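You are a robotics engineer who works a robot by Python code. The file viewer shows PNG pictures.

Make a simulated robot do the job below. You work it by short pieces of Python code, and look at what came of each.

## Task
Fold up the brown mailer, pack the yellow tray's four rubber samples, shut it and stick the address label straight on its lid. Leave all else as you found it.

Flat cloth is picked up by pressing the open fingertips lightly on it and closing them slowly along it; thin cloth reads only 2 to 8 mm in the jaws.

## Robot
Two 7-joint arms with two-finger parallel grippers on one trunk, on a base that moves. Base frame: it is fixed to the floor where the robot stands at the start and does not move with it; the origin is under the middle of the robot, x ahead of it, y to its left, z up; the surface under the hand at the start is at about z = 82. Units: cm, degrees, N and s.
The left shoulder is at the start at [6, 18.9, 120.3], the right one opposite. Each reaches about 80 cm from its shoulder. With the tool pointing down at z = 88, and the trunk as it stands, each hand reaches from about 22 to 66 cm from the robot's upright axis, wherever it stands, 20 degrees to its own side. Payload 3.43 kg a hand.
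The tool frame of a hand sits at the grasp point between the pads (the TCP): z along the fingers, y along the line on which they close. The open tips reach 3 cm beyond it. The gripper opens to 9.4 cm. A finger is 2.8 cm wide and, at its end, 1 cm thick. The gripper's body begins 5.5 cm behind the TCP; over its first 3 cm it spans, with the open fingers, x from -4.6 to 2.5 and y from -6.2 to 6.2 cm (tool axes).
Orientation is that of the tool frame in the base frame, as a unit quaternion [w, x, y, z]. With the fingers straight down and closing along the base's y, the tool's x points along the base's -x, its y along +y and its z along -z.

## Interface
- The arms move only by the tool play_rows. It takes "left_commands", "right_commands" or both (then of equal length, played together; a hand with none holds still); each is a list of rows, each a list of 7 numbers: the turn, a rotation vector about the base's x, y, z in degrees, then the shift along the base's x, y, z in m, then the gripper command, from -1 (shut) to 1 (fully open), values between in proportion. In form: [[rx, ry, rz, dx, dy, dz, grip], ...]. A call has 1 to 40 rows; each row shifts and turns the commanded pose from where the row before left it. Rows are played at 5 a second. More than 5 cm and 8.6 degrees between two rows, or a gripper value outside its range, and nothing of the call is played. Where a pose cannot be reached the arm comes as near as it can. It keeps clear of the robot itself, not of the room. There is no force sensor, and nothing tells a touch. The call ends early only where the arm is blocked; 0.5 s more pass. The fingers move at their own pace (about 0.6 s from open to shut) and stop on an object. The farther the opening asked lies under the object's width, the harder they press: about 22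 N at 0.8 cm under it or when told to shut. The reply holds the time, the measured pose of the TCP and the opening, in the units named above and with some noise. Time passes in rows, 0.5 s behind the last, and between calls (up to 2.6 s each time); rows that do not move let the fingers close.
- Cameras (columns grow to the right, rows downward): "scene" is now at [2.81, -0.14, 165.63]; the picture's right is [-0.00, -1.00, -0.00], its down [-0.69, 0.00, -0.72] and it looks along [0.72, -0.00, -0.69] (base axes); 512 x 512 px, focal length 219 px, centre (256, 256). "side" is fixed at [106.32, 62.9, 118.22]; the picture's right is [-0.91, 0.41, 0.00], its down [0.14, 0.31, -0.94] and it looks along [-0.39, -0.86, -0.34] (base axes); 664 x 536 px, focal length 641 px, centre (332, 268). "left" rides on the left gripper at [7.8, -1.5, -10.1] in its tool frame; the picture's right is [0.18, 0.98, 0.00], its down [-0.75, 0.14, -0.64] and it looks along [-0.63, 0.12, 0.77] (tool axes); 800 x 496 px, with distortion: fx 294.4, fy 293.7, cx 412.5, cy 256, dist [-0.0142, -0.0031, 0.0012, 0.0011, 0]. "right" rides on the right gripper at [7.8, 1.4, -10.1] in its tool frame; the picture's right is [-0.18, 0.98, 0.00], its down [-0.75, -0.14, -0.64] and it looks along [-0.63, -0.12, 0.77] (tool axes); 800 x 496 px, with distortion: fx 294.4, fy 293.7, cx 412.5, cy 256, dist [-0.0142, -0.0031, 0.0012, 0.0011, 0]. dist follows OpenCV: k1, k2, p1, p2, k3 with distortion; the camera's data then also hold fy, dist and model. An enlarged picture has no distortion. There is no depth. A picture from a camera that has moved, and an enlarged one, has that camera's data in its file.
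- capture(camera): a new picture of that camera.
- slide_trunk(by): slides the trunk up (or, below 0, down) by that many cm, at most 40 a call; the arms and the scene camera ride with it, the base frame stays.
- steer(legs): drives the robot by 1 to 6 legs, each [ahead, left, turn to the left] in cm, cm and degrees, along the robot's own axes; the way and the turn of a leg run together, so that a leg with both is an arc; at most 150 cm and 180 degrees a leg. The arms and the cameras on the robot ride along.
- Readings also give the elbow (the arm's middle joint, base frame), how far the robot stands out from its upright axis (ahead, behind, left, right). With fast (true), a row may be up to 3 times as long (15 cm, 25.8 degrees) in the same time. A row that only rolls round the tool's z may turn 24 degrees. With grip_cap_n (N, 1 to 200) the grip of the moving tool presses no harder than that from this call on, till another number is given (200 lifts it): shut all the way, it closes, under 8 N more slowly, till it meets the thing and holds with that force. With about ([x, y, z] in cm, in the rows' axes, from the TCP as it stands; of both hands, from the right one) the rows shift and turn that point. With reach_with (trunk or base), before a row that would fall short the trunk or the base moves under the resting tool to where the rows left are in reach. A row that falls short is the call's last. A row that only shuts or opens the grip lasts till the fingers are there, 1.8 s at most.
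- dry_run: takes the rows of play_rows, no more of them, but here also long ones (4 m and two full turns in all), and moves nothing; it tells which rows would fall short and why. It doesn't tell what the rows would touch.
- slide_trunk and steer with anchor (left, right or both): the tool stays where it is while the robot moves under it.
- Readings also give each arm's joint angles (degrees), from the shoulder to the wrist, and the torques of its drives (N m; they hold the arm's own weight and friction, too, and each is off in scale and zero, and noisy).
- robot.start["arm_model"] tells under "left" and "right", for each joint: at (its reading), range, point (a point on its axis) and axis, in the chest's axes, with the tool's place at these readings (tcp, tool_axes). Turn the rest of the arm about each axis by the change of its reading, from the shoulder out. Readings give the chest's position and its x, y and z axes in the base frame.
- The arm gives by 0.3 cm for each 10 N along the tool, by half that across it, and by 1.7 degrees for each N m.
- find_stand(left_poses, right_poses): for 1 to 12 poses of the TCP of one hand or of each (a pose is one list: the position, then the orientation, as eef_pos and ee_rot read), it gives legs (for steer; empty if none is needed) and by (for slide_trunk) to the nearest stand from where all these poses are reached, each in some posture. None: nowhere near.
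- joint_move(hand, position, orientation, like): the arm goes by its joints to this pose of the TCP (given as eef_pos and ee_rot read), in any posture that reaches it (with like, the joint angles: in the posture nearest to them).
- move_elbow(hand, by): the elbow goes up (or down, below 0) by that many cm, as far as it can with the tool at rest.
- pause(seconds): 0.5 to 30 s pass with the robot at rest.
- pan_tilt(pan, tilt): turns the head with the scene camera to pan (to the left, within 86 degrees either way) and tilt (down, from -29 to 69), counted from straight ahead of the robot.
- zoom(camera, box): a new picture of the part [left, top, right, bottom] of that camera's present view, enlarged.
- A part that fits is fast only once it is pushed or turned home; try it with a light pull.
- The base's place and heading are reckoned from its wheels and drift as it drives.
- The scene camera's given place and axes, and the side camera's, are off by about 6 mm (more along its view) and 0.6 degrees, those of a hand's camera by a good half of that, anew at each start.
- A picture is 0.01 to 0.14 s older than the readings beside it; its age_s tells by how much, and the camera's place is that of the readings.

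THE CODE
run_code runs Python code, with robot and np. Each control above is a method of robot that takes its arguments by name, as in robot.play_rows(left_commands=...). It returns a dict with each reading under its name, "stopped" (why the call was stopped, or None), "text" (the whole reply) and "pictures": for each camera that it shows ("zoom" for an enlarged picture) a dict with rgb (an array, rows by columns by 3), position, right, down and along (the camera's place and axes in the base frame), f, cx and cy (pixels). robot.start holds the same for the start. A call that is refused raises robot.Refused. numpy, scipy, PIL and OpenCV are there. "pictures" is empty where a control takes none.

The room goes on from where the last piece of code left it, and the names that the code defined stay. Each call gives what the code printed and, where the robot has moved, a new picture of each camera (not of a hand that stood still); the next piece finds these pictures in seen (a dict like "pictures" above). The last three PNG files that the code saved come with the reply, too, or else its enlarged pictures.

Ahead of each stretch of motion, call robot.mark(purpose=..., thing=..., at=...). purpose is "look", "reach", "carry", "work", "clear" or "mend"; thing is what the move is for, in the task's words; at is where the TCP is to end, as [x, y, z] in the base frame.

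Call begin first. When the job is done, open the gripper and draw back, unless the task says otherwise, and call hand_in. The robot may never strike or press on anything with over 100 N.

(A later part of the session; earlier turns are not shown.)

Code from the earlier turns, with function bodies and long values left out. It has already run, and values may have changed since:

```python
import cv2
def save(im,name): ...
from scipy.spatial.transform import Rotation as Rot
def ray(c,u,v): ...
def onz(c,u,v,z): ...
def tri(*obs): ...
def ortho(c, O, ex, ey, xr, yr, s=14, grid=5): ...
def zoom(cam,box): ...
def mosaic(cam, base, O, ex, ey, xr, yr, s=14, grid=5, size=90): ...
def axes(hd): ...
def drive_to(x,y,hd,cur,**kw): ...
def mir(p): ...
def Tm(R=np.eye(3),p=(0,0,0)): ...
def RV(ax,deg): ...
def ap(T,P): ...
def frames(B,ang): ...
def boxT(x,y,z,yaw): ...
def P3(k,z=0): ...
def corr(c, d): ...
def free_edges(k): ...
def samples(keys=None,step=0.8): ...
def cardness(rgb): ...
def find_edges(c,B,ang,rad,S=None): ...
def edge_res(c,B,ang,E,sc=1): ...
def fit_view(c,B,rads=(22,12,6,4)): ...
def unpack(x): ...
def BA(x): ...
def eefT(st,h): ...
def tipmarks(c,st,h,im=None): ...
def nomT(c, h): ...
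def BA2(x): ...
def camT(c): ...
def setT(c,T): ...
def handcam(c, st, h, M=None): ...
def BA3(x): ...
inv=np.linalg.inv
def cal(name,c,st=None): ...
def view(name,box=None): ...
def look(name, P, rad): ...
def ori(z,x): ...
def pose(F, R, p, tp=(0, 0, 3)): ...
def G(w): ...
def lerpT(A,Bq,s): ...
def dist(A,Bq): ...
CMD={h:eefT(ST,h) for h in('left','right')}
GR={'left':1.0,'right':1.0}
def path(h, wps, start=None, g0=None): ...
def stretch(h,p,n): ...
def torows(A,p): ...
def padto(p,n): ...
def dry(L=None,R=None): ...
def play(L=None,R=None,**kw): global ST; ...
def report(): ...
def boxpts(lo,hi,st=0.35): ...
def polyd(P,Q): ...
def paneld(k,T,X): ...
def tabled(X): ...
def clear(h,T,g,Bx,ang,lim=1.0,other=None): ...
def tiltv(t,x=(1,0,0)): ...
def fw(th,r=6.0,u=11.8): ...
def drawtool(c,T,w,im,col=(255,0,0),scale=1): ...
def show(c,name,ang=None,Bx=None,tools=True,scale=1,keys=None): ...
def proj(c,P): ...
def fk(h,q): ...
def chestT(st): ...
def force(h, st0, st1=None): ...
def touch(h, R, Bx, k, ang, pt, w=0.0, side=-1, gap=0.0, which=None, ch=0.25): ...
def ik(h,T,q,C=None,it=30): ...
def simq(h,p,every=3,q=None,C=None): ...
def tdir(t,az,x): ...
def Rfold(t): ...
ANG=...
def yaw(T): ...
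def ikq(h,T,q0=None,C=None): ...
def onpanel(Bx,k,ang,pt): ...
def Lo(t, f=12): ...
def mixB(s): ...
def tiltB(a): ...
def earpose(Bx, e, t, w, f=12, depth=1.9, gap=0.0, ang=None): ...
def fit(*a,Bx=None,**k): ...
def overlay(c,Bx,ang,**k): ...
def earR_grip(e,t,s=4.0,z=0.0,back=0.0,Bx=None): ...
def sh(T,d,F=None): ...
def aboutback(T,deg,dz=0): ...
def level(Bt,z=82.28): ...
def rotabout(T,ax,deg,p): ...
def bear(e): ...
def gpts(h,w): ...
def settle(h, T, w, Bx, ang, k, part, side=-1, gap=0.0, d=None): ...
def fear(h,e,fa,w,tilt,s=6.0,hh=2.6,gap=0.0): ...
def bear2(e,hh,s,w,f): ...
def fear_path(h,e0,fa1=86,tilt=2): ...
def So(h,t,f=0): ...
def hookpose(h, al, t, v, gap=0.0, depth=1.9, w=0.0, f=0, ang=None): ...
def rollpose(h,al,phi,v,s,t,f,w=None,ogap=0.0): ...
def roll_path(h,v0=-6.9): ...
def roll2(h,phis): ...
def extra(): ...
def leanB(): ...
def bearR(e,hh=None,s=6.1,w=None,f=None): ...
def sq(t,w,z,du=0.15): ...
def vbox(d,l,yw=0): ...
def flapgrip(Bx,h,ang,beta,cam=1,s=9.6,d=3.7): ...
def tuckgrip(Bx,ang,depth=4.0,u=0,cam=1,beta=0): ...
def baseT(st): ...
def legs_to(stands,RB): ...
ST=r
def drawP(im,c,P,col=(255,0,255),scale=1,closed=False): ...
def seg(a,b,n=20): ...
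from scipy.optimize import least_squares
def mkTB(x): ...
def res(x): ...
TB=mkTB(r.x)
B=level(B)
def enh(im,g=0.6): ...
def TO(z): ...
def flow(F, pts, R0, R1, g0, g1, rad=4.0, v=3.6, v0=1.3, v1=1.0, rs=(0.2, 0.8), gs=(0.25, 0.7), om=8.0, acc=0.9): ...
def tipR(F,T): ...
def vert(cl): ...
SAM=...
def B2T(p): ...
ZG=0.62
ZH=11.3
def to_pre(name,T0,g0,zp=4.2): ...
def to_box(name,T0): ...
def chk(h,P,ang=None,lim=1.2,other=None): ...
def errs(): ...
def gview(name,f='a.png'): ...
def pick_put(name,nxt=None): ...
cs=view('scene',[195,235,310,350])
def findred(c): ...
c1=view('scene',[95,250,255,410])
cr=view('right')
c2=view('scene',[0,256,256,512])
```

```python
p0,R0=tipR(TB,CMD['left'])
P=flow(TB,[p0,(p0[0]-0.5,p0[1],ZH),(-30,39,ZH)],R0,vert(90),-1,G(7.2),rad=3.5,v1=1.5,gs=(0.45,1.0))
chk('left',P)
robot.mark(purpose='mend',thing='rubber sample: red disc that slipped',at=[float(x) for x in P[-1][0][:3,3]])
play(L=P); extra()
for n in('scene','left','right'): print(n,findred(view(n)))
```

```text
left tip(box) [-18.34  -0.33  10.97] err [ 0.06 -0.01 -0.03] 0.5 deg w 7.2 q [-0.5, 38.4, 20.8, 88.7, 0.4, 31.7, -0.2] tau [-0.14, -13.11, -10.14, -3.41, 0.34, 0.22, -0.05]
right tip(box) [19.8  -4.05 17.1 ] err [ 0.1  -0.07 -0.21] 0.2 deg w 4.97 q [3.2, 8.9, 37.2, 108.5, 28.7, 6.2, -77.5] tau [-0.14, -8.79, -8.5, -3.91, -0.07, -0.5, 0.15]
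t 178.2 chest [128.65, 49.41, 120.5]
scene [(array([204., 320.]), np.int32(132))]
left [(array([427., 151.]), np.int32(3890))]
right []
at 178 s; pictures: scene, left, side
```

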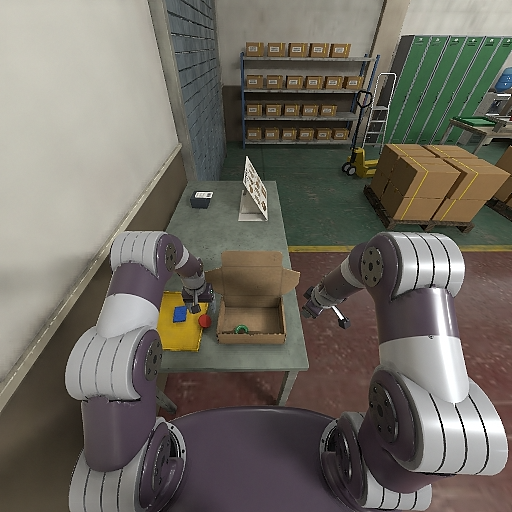

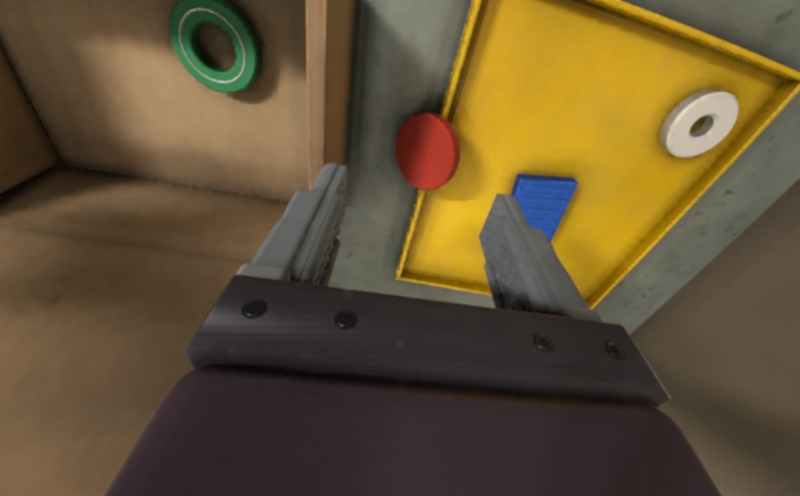

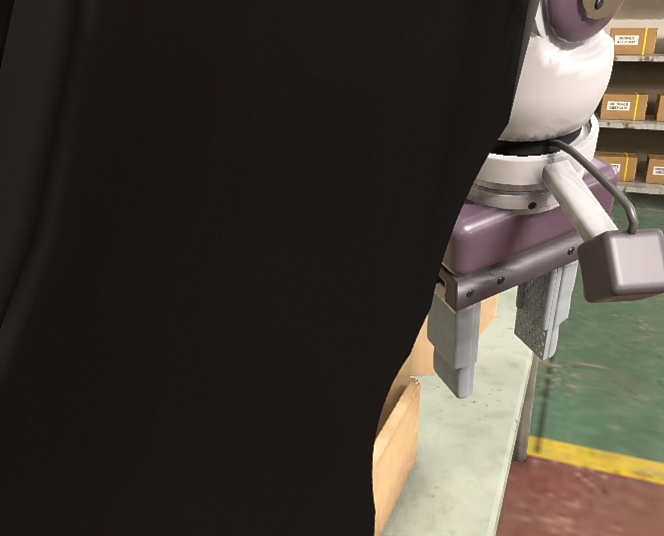

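```python
c1=view('left',[360,105,500,192]); c2=view('scene',[186,302,222,338])
def redmask(c):
    x=cv2.GaussianBlur(c['rgb'],(0,0),1.2).astype(float); m=((x[...,0]>1.75*x[...,1])&(x[...,0]>1.75*x[...,2])&(x[...,0]>45)).astype(np.uint8)
    m=cv2.morphologyEx(m,cv2.MORPH_OPEN,np.ones((5,5),np.uint8)); cs_,_=cv2.findContours(m,cv2.RETR_EXTERNAL,cv2.CHAIN_APPROX_NONE); return max(cs_,key=len)[:,0,:].astype(float)+0.5
def cylT(x): return TB@Tm(Rot.from_rotvec(np.radians([x[3],x[4],0])).as_matrix(),x[:3])
th_=np.linspace(0,2*np.pi,120,endpoint=False); dirs=np.stack([np.cos(th_),np.sin(th_)],1)[::3]
def cylpts(x): return ap(cylT(x),np.vstack([np.stack([x[5]*np.cos(th_),x[5]*np.sin(th_),np.full(120,s*x[6]/2)],1) for s in(-1,1)]))
K=[(c,(redmask(c)@dirs.T).max(0)) for c in(c1,c2)]
def res(x): return np.concatenate([((proj(c,cylpts(x))@dirs.T).max(0)-sup)/c['f']*np.linalg.norm(c['position']-ap(TB,x[:3]))*10 for c,sup in K]+[[(x[6]-0.85)*3,(x[5]-2.78)*10]])
for a0 in(30,-30):
    r=least_squares(res,[-29,40,1.2,a0,0,2.8,0.85]); print(r.x.round(2),round(r.cost,2))
    if a0==30: xd=r.x
for c,f in((c1,'a.png'),(c2,'b.png')):
    im=c['rgb'].copy(); Pp=cylpts(xd); drawP(im,c,Pp[:120],(0,255,255),closed=True); drawP(im,c,Pp[120:],(255,255,255),closed=True); save(im,f)
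cl=view('left'); save(ortho(cl,TO(1.3),TB[:3,0],TB[:3,1],(-44,-12),(30,68),s=22,grid=5),'c.png')
print(ap(inv(TB),cylpts(xd))[:,2].min(),ap(inv(TB),cylpts(xd))[:,2].max())
```

```text
[-29.38  39.79   2.22  39.52  -3.2    2.76   0.76] 6.87
[-29.46  39.9    2.24 -24.32 -39.63   2.7    1.03] 67.58
0.1690896011818097 4.27668609354555
at 178 s; pictures: a.png, b.png, c.png
```

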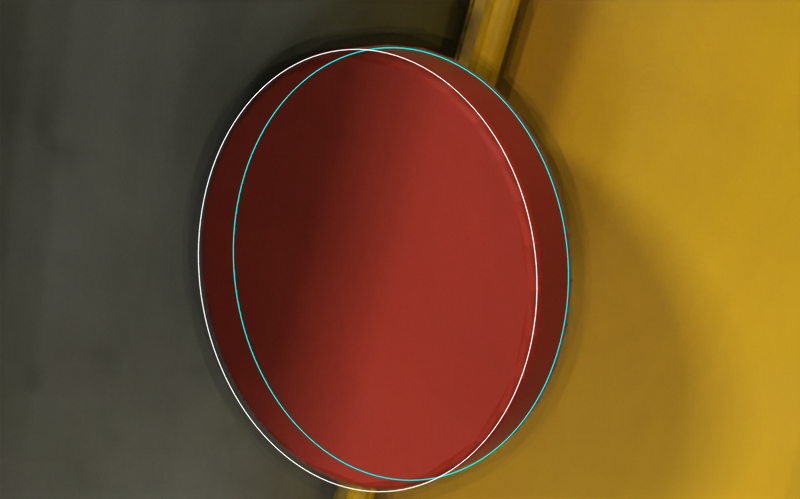

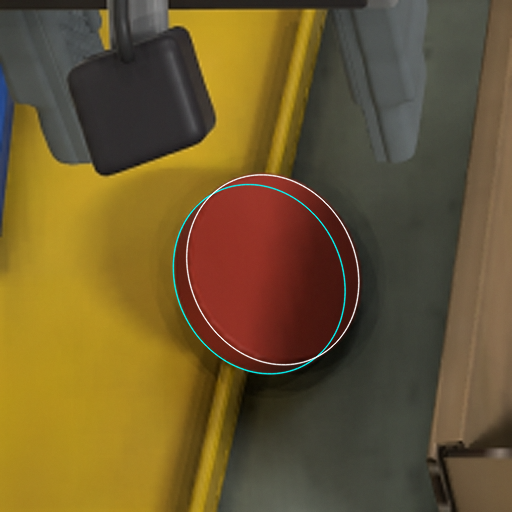

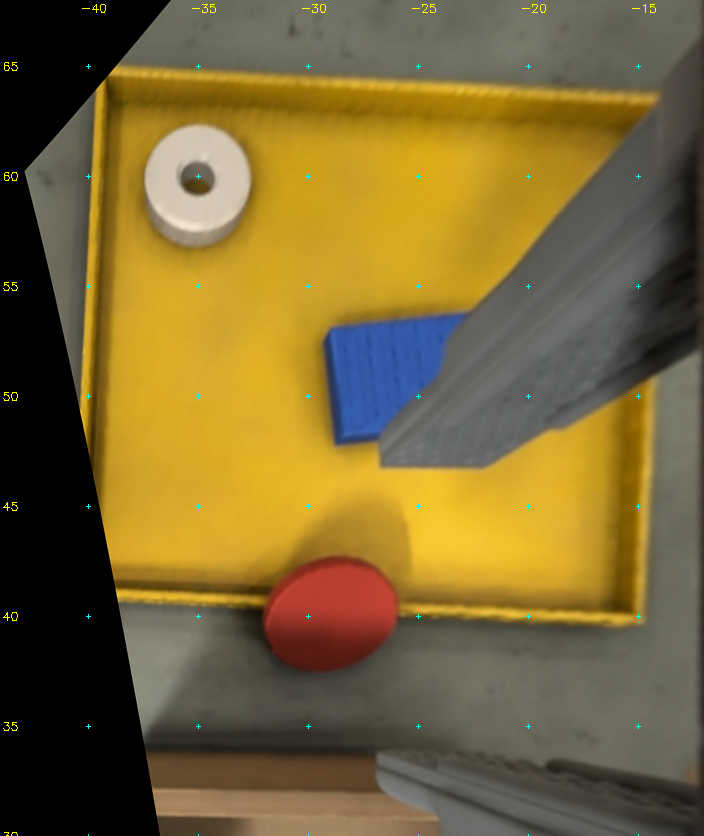

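```python
def fitdisc(K,x0):
    def res(x): return np.concatenate([((proj(c,cylpts(x))@dirs.T).max(0)-sup)/c['f']*np.linalg.norm(c['position']-ap(TB,x[:3]))*10 for c,sup in K]+[[(x[6]-0.8)*10,(x[5]-2.78)*10,(ap(inv(TB),cylpts(x))[:,2].min()+0.28)*20]])
    r=least_squares(res,x0); print(r.x.round(2),round(r.cost,2)); return r.x
xa=fitdisc(K[:1],xd); xb=fitdisc(K[1:],xd); xd=fitdisc(K,xd)
CL=43; d=np.array([np.cos(np.radians(CL)),np.sin(np.radians(CL)),0]); e=np.array([-d[1],d[0],0])
Rg=RV(e,-6)@vert(CL); print('tool z',Rg[:,2],'y',Rg[:,1])
Q=ap(inv(TB),cylpts(xd))+[0,0,0.28]; a=Q@Rg[:,1]
print('extent',a.max()-a.min(),'contacts',Q[a.argmax()],Q[a.argmin()])
pg=np.array([xd[0],xd[1],0.42])+e*0.25; pg=pg+Rg[:,1]*((a.max()+a.min())/2-pg@Rg[:,1])
Tg=pose(TB,Rg,pg); print(pg,'contacts in tool',ap(inv(Tg)@TB,Q[[a.argmax(),a.argmin()]]))
for w in(7.0,5.3):
    for s in(1,-1): print(w,s,ap(inv(TB)@Tg,[(x,s*(w/2+b),3) for x in(-1.4,1.4) for b in(0,1)]).round(2).tolist())
print(clear('left',Tg,G(7),B,ANG,2.0))
```

```text
[-29.26  39.87   1.81  39.49  -2.34   2.79   0.8 ] 0.16
[-29.1   39.86   1.79  39.16  -3.42   2.78   0.8 ] 0.51
[-29.25  39.83   1.95  41.42  -1.82   2.78   0.9 ] 11.27
tool z [ 0.08  0.07 -0.99] y [0.73 0.68 0.1 ]
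extent 5.4691135523228525 contacts [-27.1   41.42   3.11] [-31.41  38.25   1.35]
[-29.29  40.14   0.44] contacts in tool [[-0.56  2.73  0.6 ]
 [ 0.06 -2.73  1.8 ]]
7.0 1 [[-25.79, 41.49, 0.81], [-25.06, 42.17, 0.91], [-27.7, 43.54, 0.81], [-26.97, 44.22, 0.91]]
7.0 -1 [[-30.88, 36.74, 0.07], [-31.6, 36.07, -0.03], [-32.79, 38.79, 0.07], [-33.51, 38.11, -0.03]]
5.3 1 [[-26.4, 40.92, 0.72], [-25.68, 41.59, 0.82], [-28.31, 42.96, 0.72], [-27.59, 43.64, 0.82]]
5.3 -1 [[-30.26, 37.32, 0.16], [-30.99, 36.64, 0.06], [-32.17, 39.37, 0.16], [-32.9, 38.69, 0.06]]
['f+/table 0.81', 'f-/table -0.03', 'f-/efL 1.97', 'f-/sideL 1.71', 'f-/spL 1.85', 'body/efL 1.44', 'body/sideL 0.85', 'body/spL 0.98', 'body/inL 1.39']
at 178 s; pictures: none, as the robot has not moved
```

```python
xd=(xa*0.7+xb*0.3)
CL=47; d=np.array([np.cos(np.radians(CL)),np.sin(np.radians(CL)),0]); e=np.array([-d[1],d[0],0])
Rg=RV(e,-6)@vert(CL)
Q=ap(inv(TB),cylpts(xd))+[0,0,0.28]; a=Q@Rg[:,1]
pg=np.array([xd[0],xd[1],0.56])+e*0.2; pg=pg+Rg[:,1]*((a.max()+a.min())/2-pg@Rg[:,1]); print('extent',a.max()-a.min(),pg)
p0,R0=tipR(TB,CMD['left'])
P=flow(TB,[p0,pg-Rg[:,2]*5.5,pg],R0,Rg,GR['left'],G(7.0),rad=1.5,v=2.0,v1=0.6,rs=(0,0.5))
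chk('left',P,lim=0.8)
P+=[(P[-1][0],G(6.0)),(P[-1][0],G(5.3)),(P[-1][0],-1)]
robot.mark(purpose='mend',thing='rubber sample: red disc that slipped',at=[float(x) for x in P[-1][0][:3,3]])
play(L=P,grip_cap_n=11); extra(); errs()
c1=look('left',ap(TB,xd[:3]),4); save(c1['rgb'],'a.png'); save(view('scene',[176,292,232,348])['rgb'],'b.png')
```

```text
extent 5.414022086991934 [-29.25  40.12   0.58]
  9 [-19.41   0.45   0.28] ['f-/table 0.11', 'body/sideL 0.70', 'body/spL 0.79']
left tip(box) [-19.47   0.53   0.31] err [-0.02 -0.11  0.04] 0.3 deg w 5.28 q [-1.5, 52.6, 25.2, 80.9, -14.3, 17.8, -28.1] tau [0.4, -14.83, -9.65, -2.54, 0.23, -0.02, 0.0]
right tip(box) [19.83 -4.04 17.08] err [ 0.07 -0.06 -0.23] 0.2 deg w 4.97 q [3.2, 8.9, 37.2, 108.6, 28.7, 6.2, -77.5] tau [0.0, -9.57, -8.32, -4.01, -0.01, -0.4, 0.07]
t 181.9 chest [128.61, 49.42, 120.5]
left err(box) [-0.07  0.09  0.04] rot(box) [-0.16 -0.22 -0.09]
right err(box) [-0.09 -0.01 -0.23] rot(box) [-0.12  0.11  0.02]
at 182 s; pictures: scene, left, side, a.png, b.png
```

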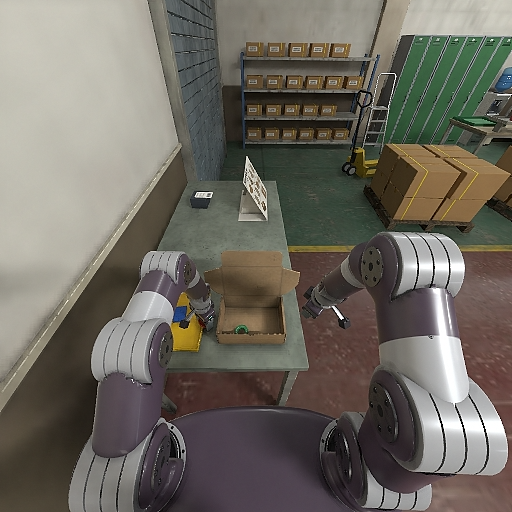

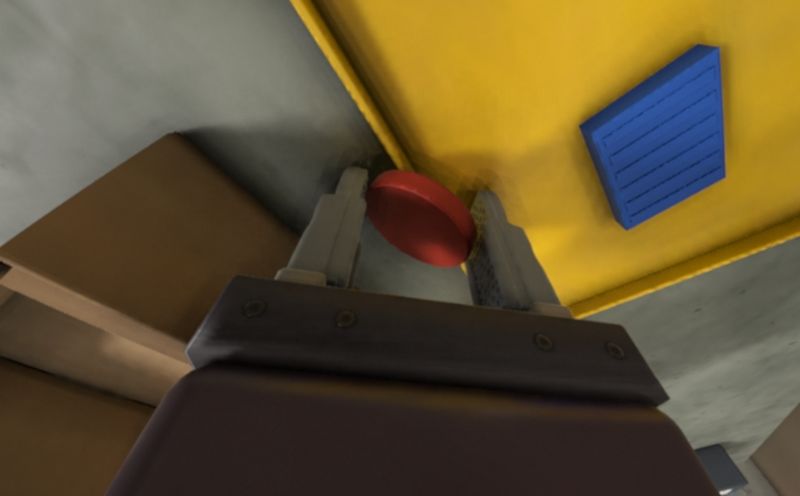

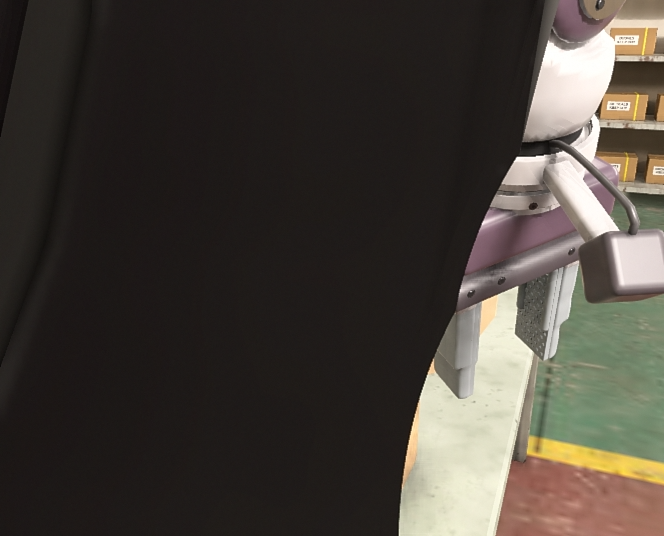

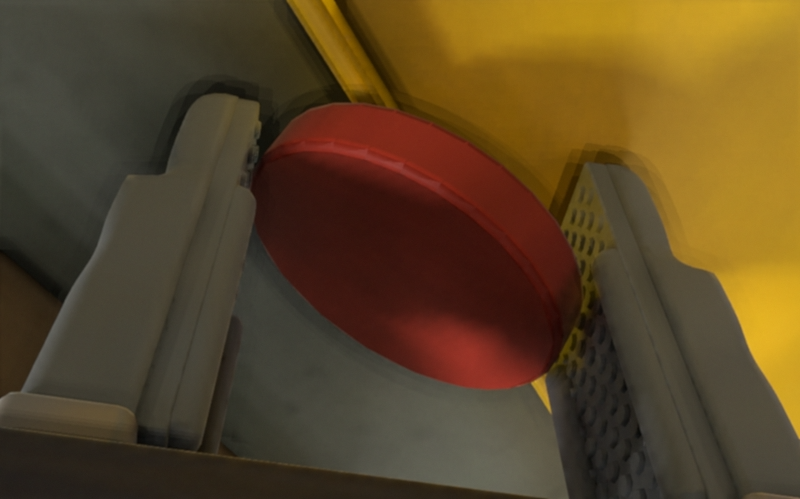

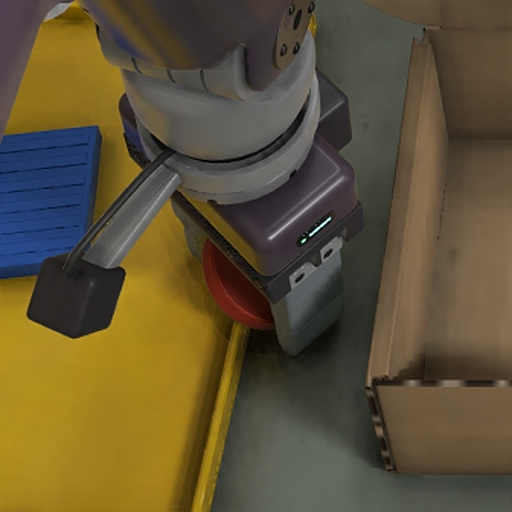

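```python
c1=view('left',[340,150,500,280]); Kk=[(c1,(redmask(c1)@dirs.T).max(0))]; xg=fitdisc(Kk,xd)
Xd=ap(inv(eefT(ST,'left')),cylpts(xg)+[0,0,0.28]); print('disc in tool: lowest',Xd[Xd[:,2].argmax()],'centre',Xd.mean(0))
zl=max(Xd[:,2].max()-3,0)+0.12
p0,R0=tipR(TB,CMD['left']); q=B2T([4.6,2.7,max(zl,0.2)])
P=flow(TB,[p0,(p0[0],p0[1]+0.3,ZH+0.4),(q[0],q[1],ZH+0.4),q],R0,(inv(TB)@B)[:3,:3]@So('left',0),-1,-1,rad=3.0,rs=(0.1,0.6),v=3.2,v1=0.6)
chk('left',[(t,G(5.3)) for t,_ in P],lim=0.9)
robot.mark(purpose='carry',thing='rubber sample: red disc',at=[float(x) for x in P[-1][0][:3,3]])
play(L=P); extra()
if ST['left_gripper_width']>4.6:
    P=[(CMD['left'],G(5.8)),(CMD['left'],G(7.0)),(sh(CMD['left'],(0,0,0.3)),G(8.0))]
    P+=to_pre('blue block',*P[-1])
    robot.mark(purpose='reach',thing='rubber sample: blue block',at=[float(x) for x in pose(TB,vert(96.7),(*SAM['blue block']['p'],0.4))[:3,3]])
    play(L=P); extra(); errs(); gview('blue block')
cs=view('scene',[195,235,310,350]); show(cs,'b.png',scale=2)
```

```text
[-28.99  39.9    1.81  39.28  -4.26   2.8    0.79] 1.71
disc in tool: lowest [-1.7  -1.46  3.46] centre [-0.32  0.07  1.53]
  16 [4.6  2.7  0.58] ['f+/table 0.88', 'f+/base 0.58', 'f-/table 0.88', 'f-/base 0.58']
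left tip(box) [4.53 2.73 0.52] err [ 0.01 -0.07 -0.06] 0.2 deg w 5.28 q [-27.0, 69.3, 13.4, 56.4, 0.0, 40.9, 26.9] tau [0.65, -16.78, -11.05, -4.4, 0.39, 0.2, -0.1]
right tip(box) [19.91 -4.03 17.22] err [ 0.01  0.   -0.09] 0.2 deg w 4.97 q [3.2, 8.9, 37.2, 108.6, 28.7, 6.2, -77.5] tau [-0.15, -9.06, -8.47, -4.14, -0.05, -0.38, 0.12]
t 185.9 chest [128.41, 49.47, 120.46]
left tip(box) [-30.63   4.63   3.78] err [-0.05 -0.09 -0.12] 0.3 deg w 7.22 q [13.8, 58.2, 18.3, 66.0, -0.2, 37.4, -7.2] tau [0.54, -16.48, -10.97, -3.47, 0.29, 0.01, -0.02]
right tip(box) [19.96 -4.04 17.12] err [-0.01  0.04 -0.19] 0.0 deg w 4.97 q [3.2, 8.8, 37.3, 108.6, 28.7, 6.2, -77.5] tau [-0.11, -8.83, -8.46, -3.73, -0.04, -0.39, 0.14]
t 190.3 chest [128.59, 49.34, 120.42]
left err(box) [-0.03  0.09 -0.12] rot(box) [-0.08  0.14 -0.27]
right err(box) [ 0.04 -0.02 -0.19] rot(box) [0. 0. 0.]
at 190 s; pictures: scene, left, side, a.png, b.png
```

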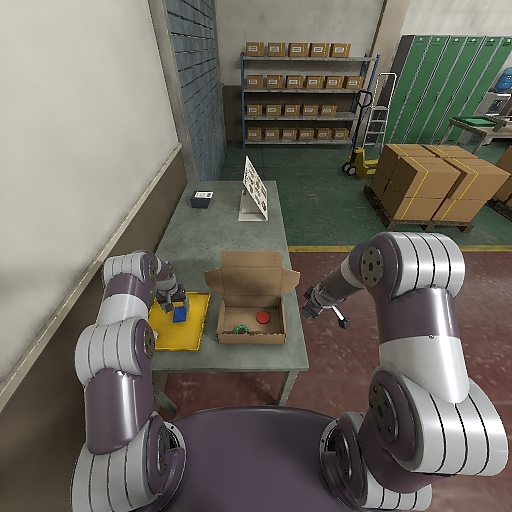

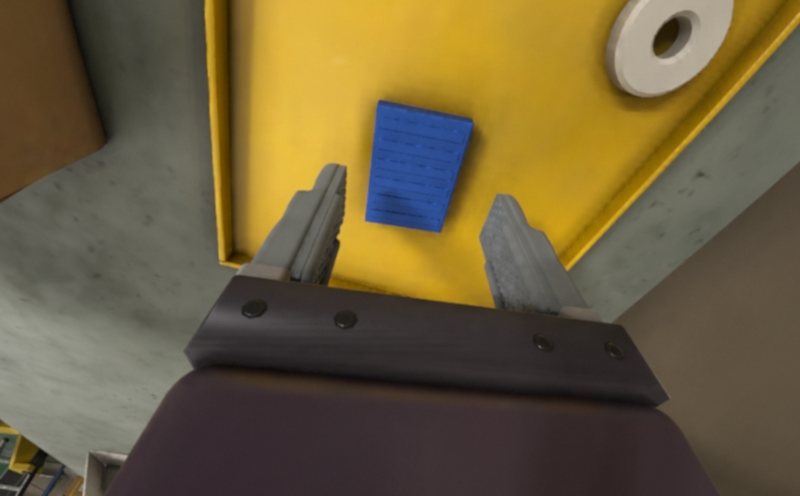

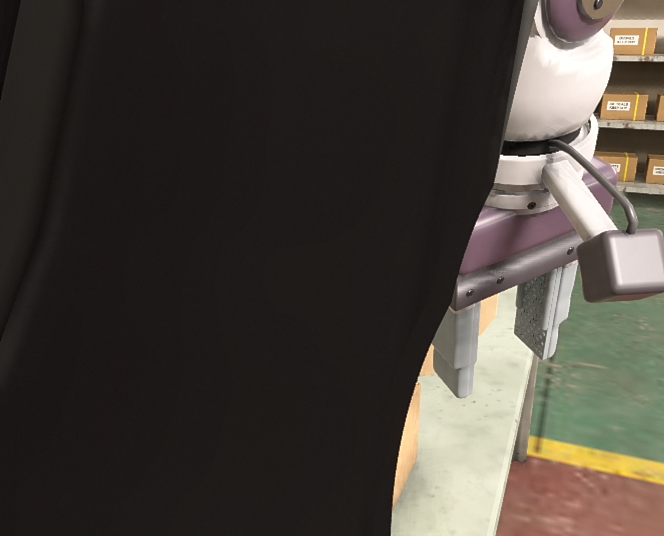

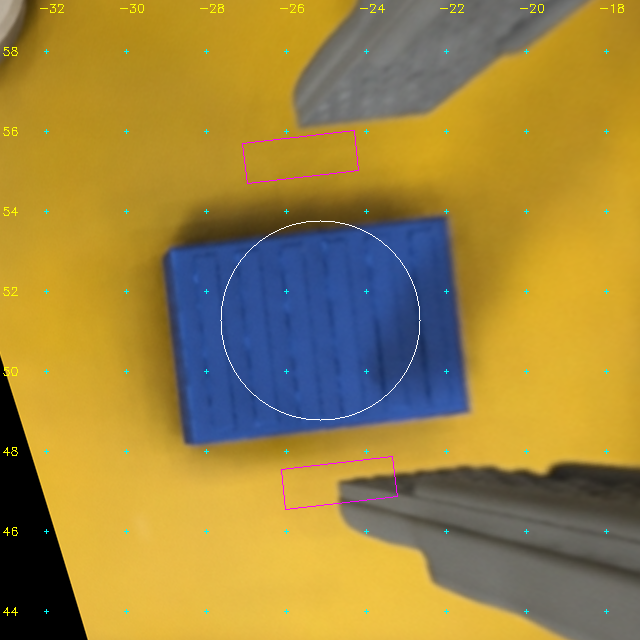

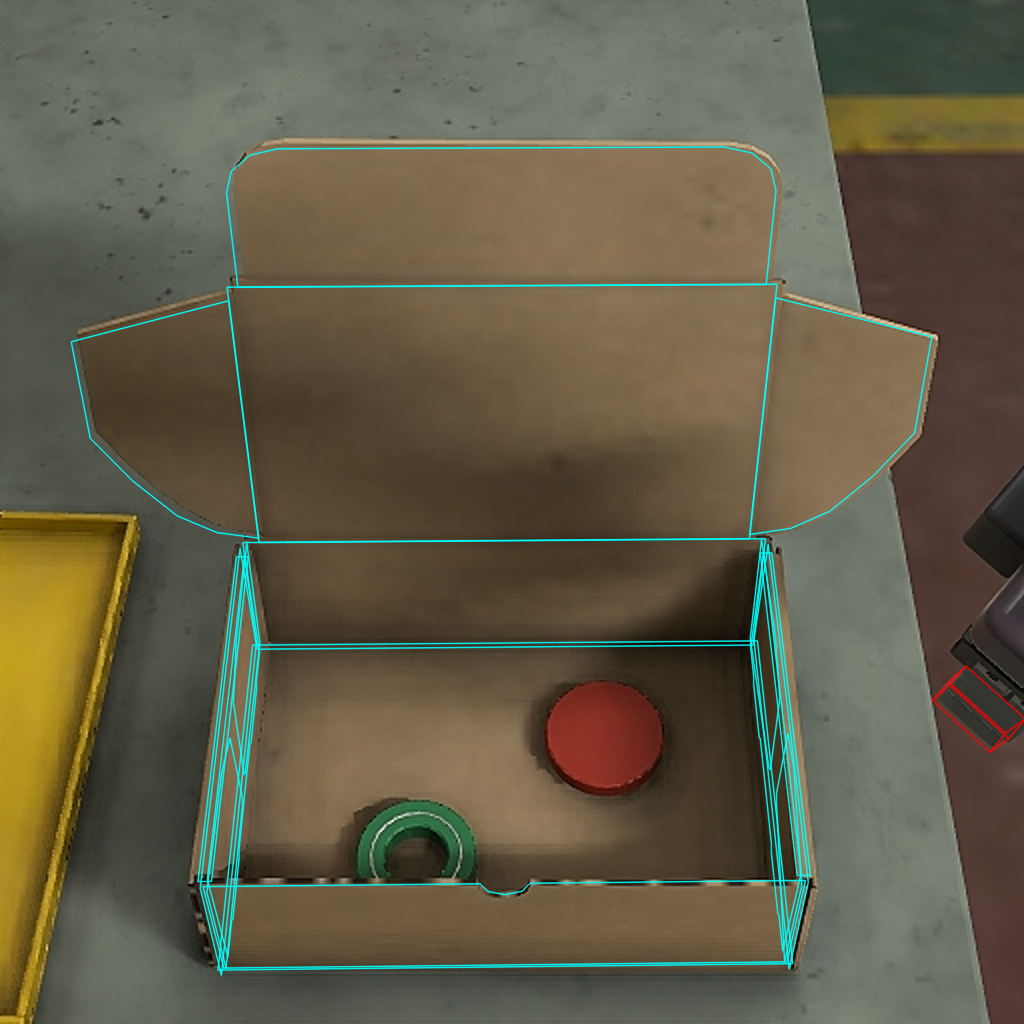

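```python
ZG=0.47
def to_box(name,T0):
    s=SAM[name]; p0,R0=tipR(TB,T0); q=B2T([*s['put'],0.2])
    pts=[p0,(p0[0],p0[1],ZH-(2.0 if p0[1]>50 else 0))]
    if p0[0]>-28: pts.append((min(q[0],-28.5),41,ZH))
    pts+=[(q[0],q[1],ZH),q]
    return flow(TB,pts,R0,(inv(TB)@B)[:3,:3]@So('left',0),-1,-1,rad=3.5,rs=(0.1,0.6),v=3.3,v1=0.6)
SAM['blue block'].update(p=(-25.25,51.05),put=(-4.2,3.15))
print(pick_put('blue block','white washer')); extra(); errs()
gview('white washer'); cs=view('scene',[195,235,310,350]); show(cs,'b.png',scale=2)
```

```text
left tip(box) [-30.31   4.4    0.14] err [ 0.01  0.05 -0.03] 0.4 deg w 4.96 q [13.7, 63.8, 18.5, 62.3, 0.0, 35.5, -7.1] tau [0.97, -15.82, -10.82, -4.23, 0.31, 0.1, -0.06]
right tip(box) [19.98 -4.06 17.12] err [ 0.    0.07 -0.19] 0.0 deg w 4.97 q [3.2, 8.9, 37.2, 108.6, 28.7, 6.2, -77.5] tau [0.07, -9.43, -8.29, -4.14, -0.04, -0.39, 0.08]
t 192.5 chest [128.61, 49.38, 120.41]
holds 4.96
left tip(box) [-4.17  3.21  0.22] err [-0.07 -0.01  0.02] 0.2 deg w 4.94 q [-17.7, 62.4, 20.2, 63.0, -0.3, 34.3, 17.8] tau [0.5, -16.32, -10.19, -4.0, 0.39, -0.04, -0.08]
right tip(box) [19.9  -4.06 17.07] err [ 0.04  0.01 -0.24] 0.2 deg w 4.97 q [3.2, 8.8, 37.3, 108.6, 28.7, 6.2, -77.5] tau [-0.28, -9.02, -8.25, -4.04, 0.01, -0.38, 0.08]
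t 196.3 chest [128.45, 49.41, 120.37]
left tip(box) [-39.44  -5.23   3.76] err [ 0.05 -0.14 -0.14] 0.2 deg w 6.22 q [28.6, 48.1, 25.3, 80.8, -0.1, 25.7, -28.6] tau [1.3, -13.21, -10.08, -3.3, 0.29, 0.05, -0.06]
right tip(box) [19.91 -4.03 17.28] err [ 0.02  0.   -0.03] 0.0 deg w 4.97 q [3.2, 7.9, 39.9, 106.8, 28.2, 6.3, -77.0] tau [-0.1, -9.03, -8.56, -4.11, -0.02, -0.38, 0.11]
t 200.6 chest [128.62, 49.4, 120.73]
True
left err(box) [-0.14  0.06 -0.14] rot(box) [ 0.04  0.11 -0.15]
right err(box) [-0.01 -0.02 -0.03] rot(box) [0. 0. 0.]
at 201 s; pictures: scene, left, side, a.png, b.png
```

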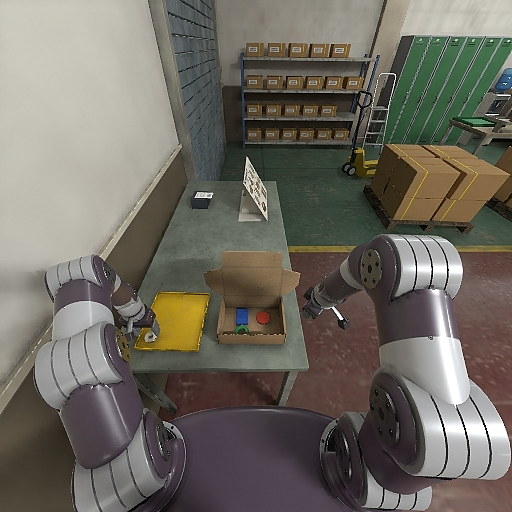

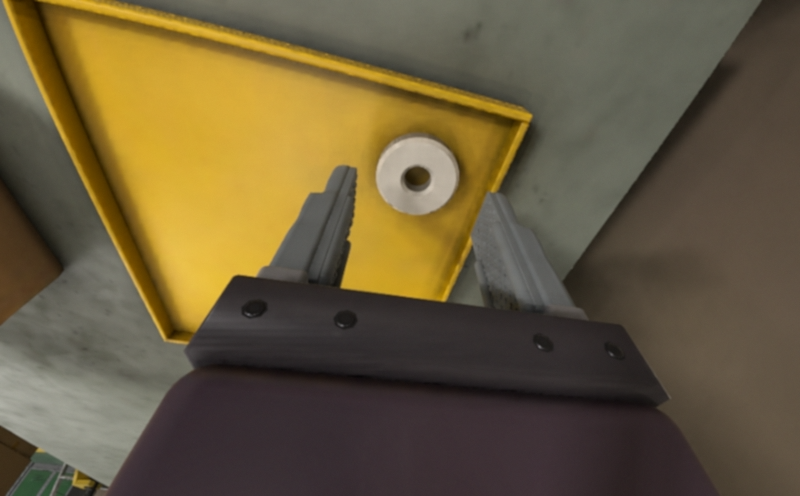

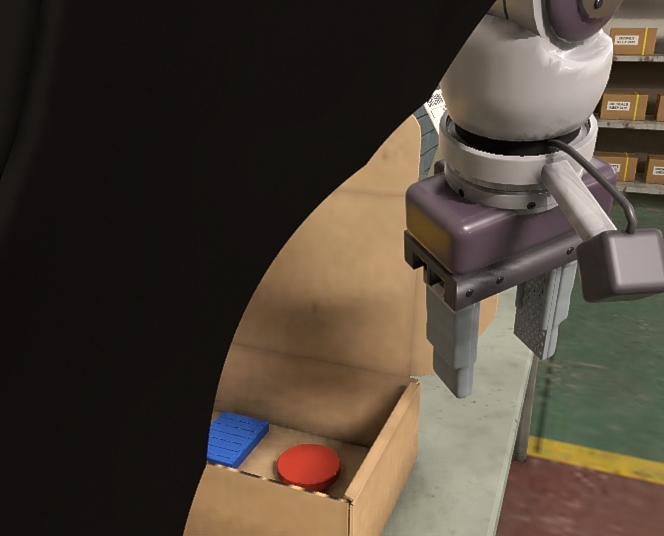

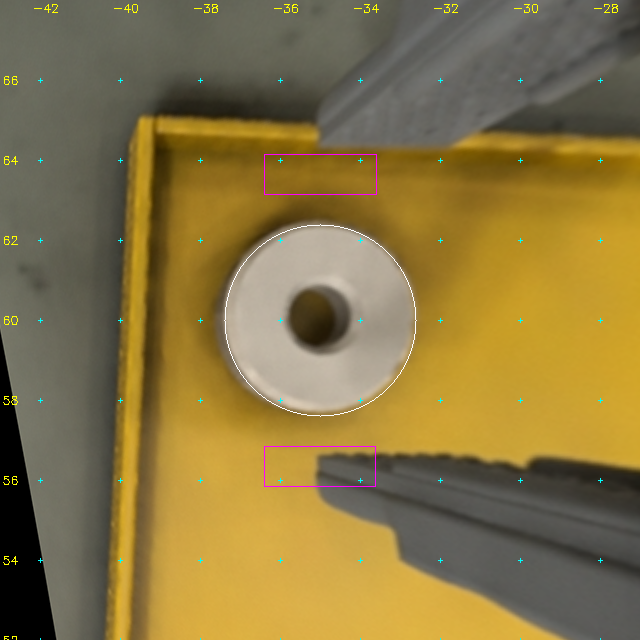

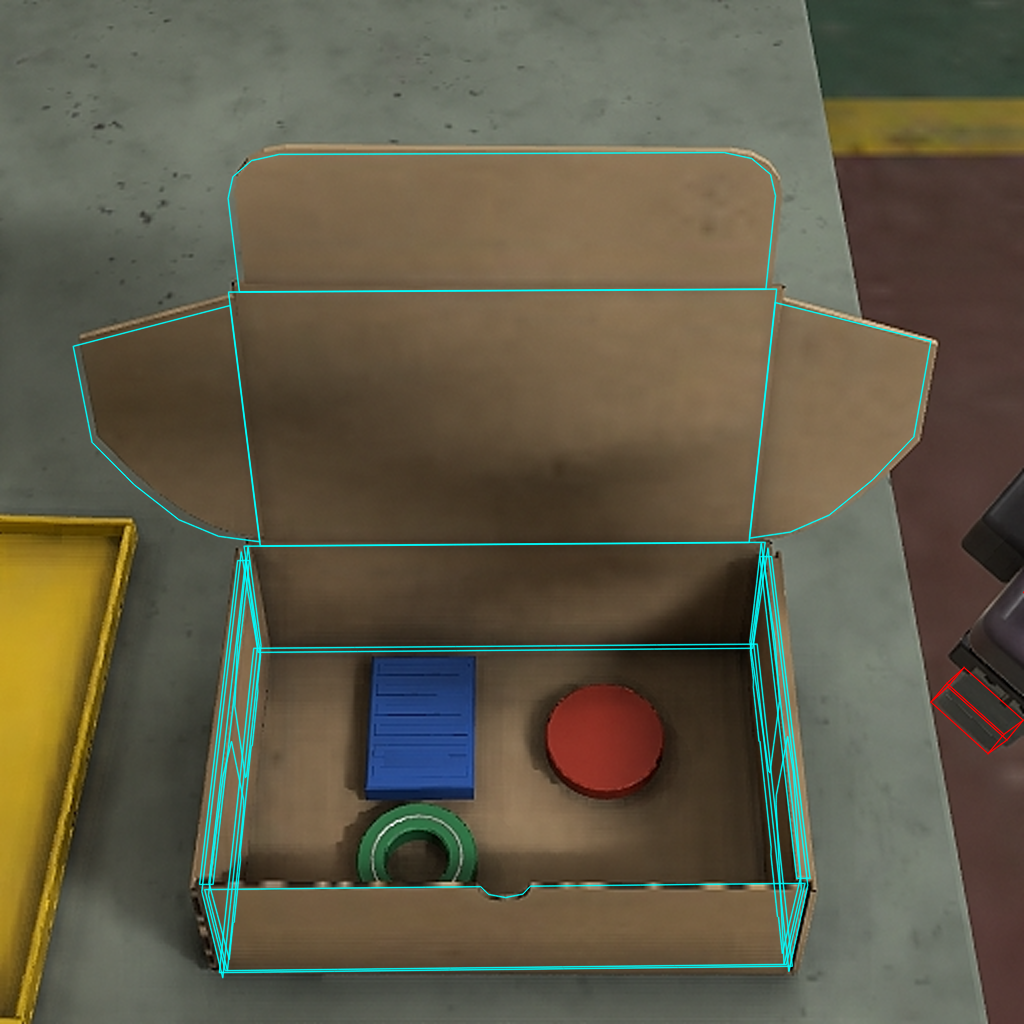

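```python
SAM['white washer'].update(p=(-35.0,59.8),o=6.1,put=(4.3,-2.8))
print(pick_put('white washer',None)); extra(); errs()
cl=view('left'); save(cl['rgb'],'a.png')
```

```text
left tip(box) [-39.15  -5.15   0.09] err [-0.07 -0.13 -0.08] 0.1 deg w 4.66 q [28.3, 53.9, 25.9, 77.0, 0.1, 23.1, -28.5] tau [0.95, -13.06, -8.97, -2.5, 0.43, 0.24, -0.02]
right tip(box) [19.96 -4.04 17.27] err [ 0.    0.04 -0.04] 0.0 deg w 4.97 q [3.2, 8.0, 39.8, 106.8, 28.2, 6.3, -77.0] tau [-0.01, -9.07, -8.39, -4.09, 0.0, -0.39, 0.09]
t 202.7 chest [128.62, 49.41, 120.79]
holds 4.66
left tip(box) [ 4.41 -2.69  0.07] err [-0.16  0.   -0.13] 0.2 deg w 0.01 q [-29.8, 59.6, 22.3, 67.8, 0.2, 30.3, 29.5] tau [0.78, -16.34, -9.95, -3.41, 0.44, 0.01, -0.1]
right tip(box) [20.12 -4.01 17.13] err [-0.14  0.14 -0.18] 0.2 deg w 4.97 q [3.2, 7.9, 39.9, 106.8, 28.2, 6.3, -77.0] tau [-0.03, -9.28, -8.2, -4.03, -0.01, -0.4, 0.08]
t 207.6 chest [128.53, 49.4, 120.78]
width changed
False
left err(box) [ 0.11  0.12 -0.13] rot(box) [-0.15 -0.07 -0.07]
right err(box) [ 0.2   0.01 -0.18] rot(box) [-0.12  0.11  0.02]
at 208 s; pictures: scene, left, side, a.png
```

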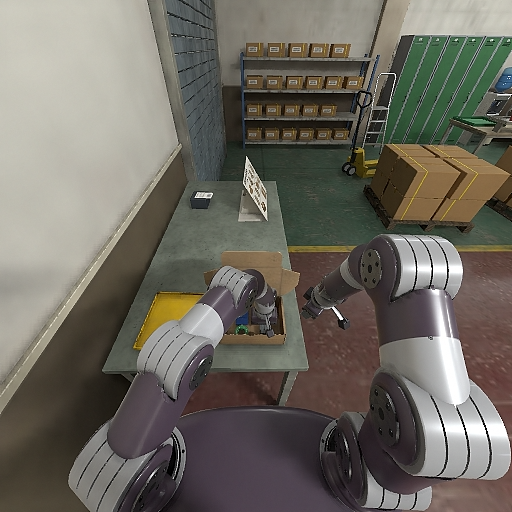

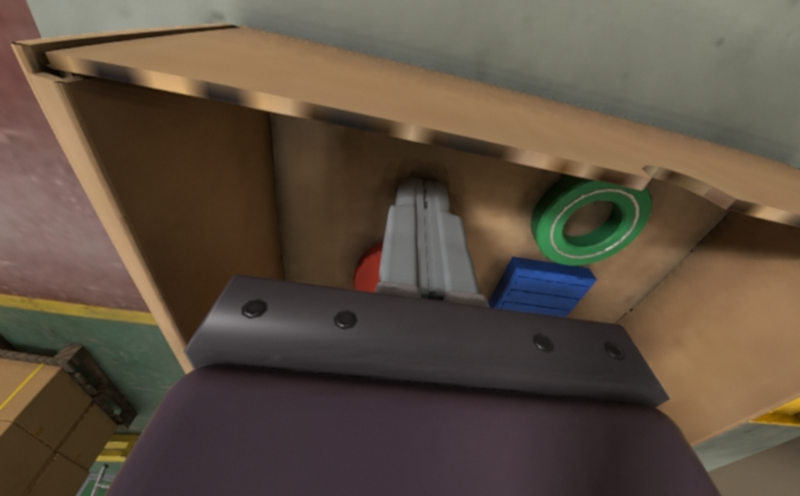

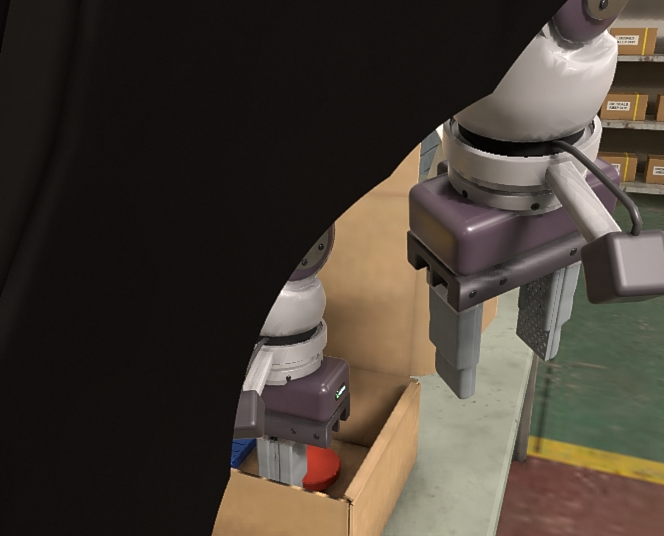

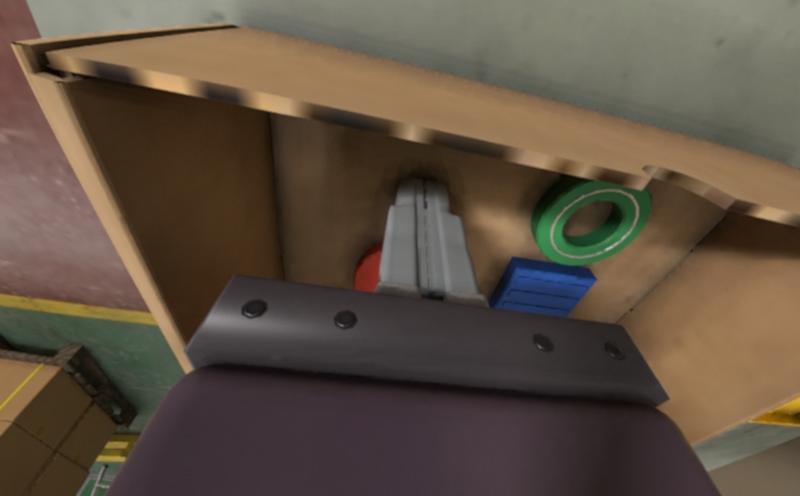

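```python
c1=view('scene',[95,250,255,410]); cr=view('right')
save(cv2.resize(c1['rgb'],None,fx=2,fy=2,interpolation=cv2.INTER_CUBIC),'a.png'); save(cr['rgb'],'b.png'); save(view('left',[340,160,500,260])['rgb'],'c.png')
```

```text
at 208 s; pictures: a.png, b.png, c.png
```

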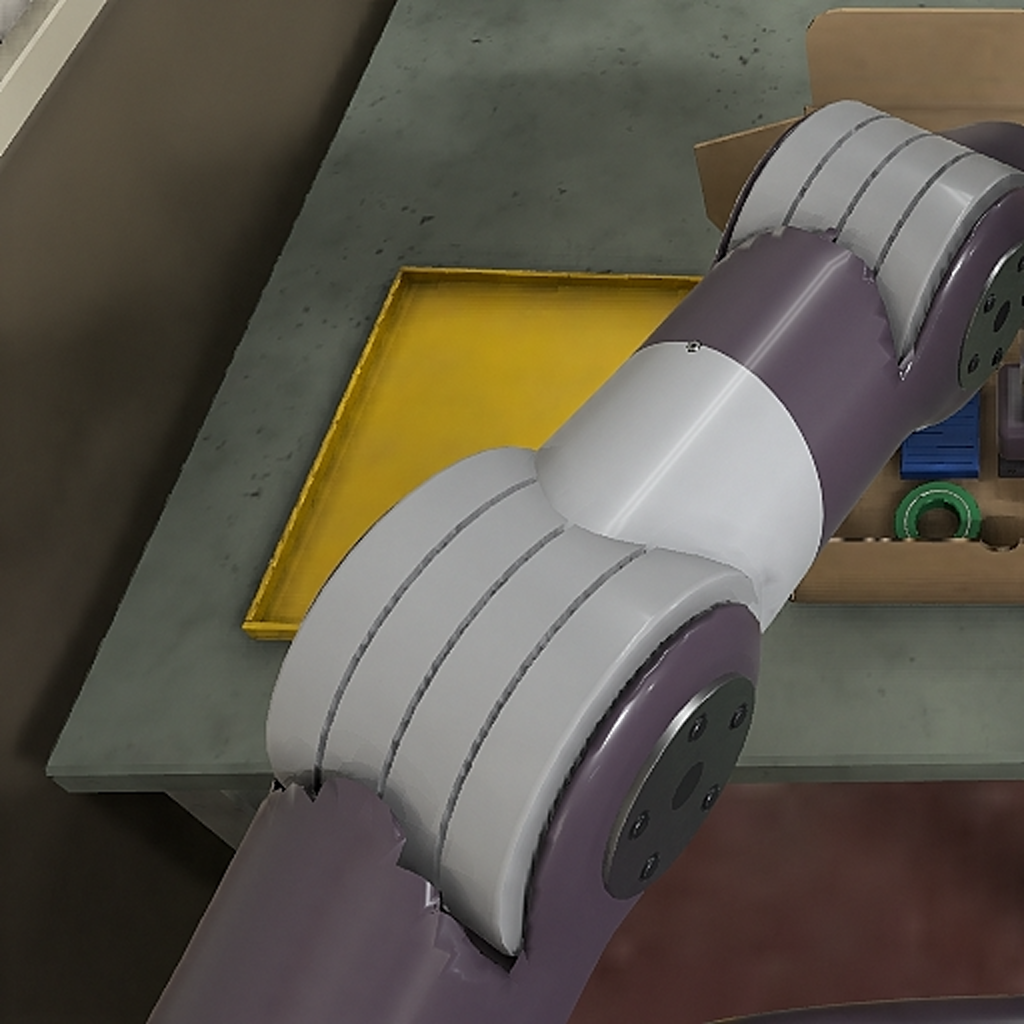

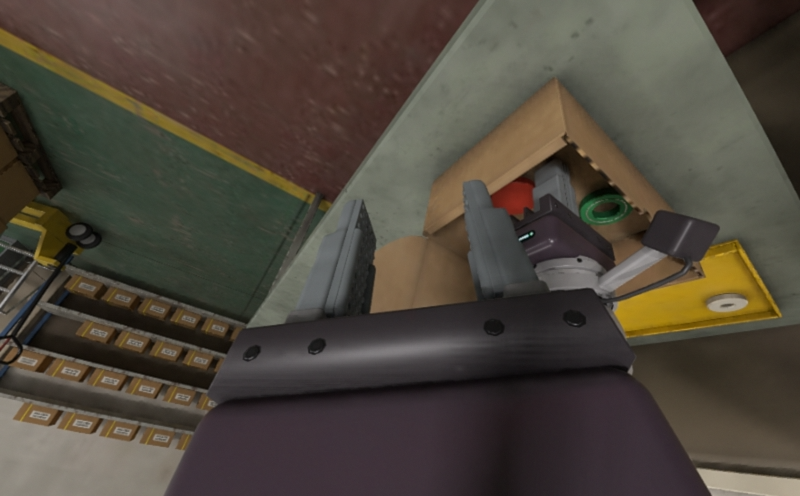

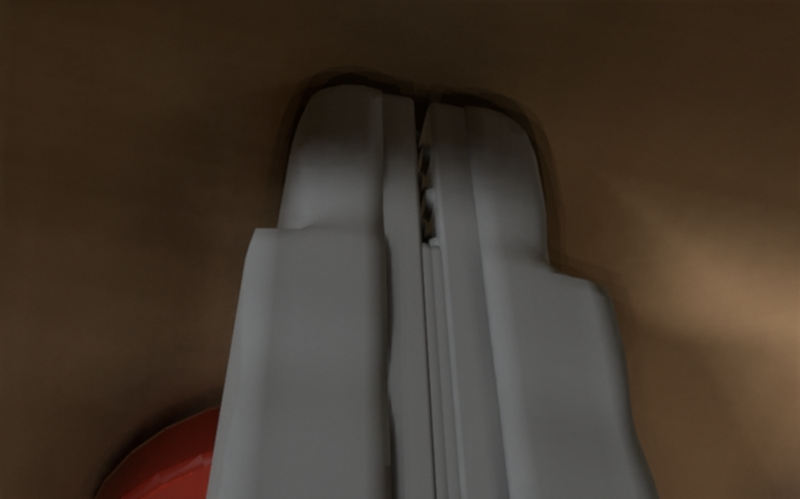

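```python
c1=look('right',ap(TB,[-34.5,58,1]),4); x=c1['rgb'].astype(float); m=((x.min(2)>0.68*x.max(2))&(x.max(2)>120)).astype(np.uint8)
n,l,s,ce=cv2.connectedComponentsWithStats(cv2.morphologyEx(m,cv2.MORPH_OPEN,np.ones((5,5),np.uint8))); k=[(np.linalg.norm(ce[i]-[400,250]),i) for i in range(1,n) if s[i,4]>500]; i=min(k)[1]
pw=ap(inv(TB),onz(c1,*ce[i],TB[2,3]+0.7)); print(pw,s[i])
save(c1['rgb'],'c.png')
SAM['white washer'].update(p=(float(pw[0]),float(pw[1])),o=6.6)
P=to_pre('white washer',CMD['left'],-1); chk('left',P)
robot.mark(purpose='mend',thing='rubber sample: white washer that slipped',at=[float(x) for x in pose(TB,vert(90),(*SAM['white washer']['p'],0.3))[:3,3]])
cA=view('left')
play(L=P); extra(); errs(); gview('white washer'); cB=view('left'); cB2=look('left',ap(TB,[*SAM['white washer']['p'],1.0]),3.5); save(cB2['rgb'],'b.png')
```

```text
[-34.83  57.88   0.7 ] [  251   158   325   132 27196]
left tip(box) [-37.34  -5.13   3.88] err [ 0.11 -0.13 -0.02] 0.2 deg w 6.53 q [25.8, 45.7, 28.4, 80.8, -0.3, 25.2, -25.7] tau [0.31, -12.94, -9.29, -2.91, 0.27, 0.1, -0.03]
right tip(box) [19.79 -4.08 17.16] err [ 0.13 -0.06 -0.15] 0.0 deg w 4.97 q [3.2, 7.9, 39.9, 106.8, 28.2, 6.3, -77.0] tau [-0.12, -8.8, -8.5, -4.08, -0.03, -0.37, 0.11]
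t 211.8 chest [128.55, 49.39, 120.78]
left err(box) [-0.18  0.   -0.02] rot(box) [-0.15 -0.07 -0.04]
right err(box) [-0.13 -0.06 -0.15] rot(box) [0. 0. 0.]
at 212 s; pictures: scene, left, side, c.png, a.png, b.png
```

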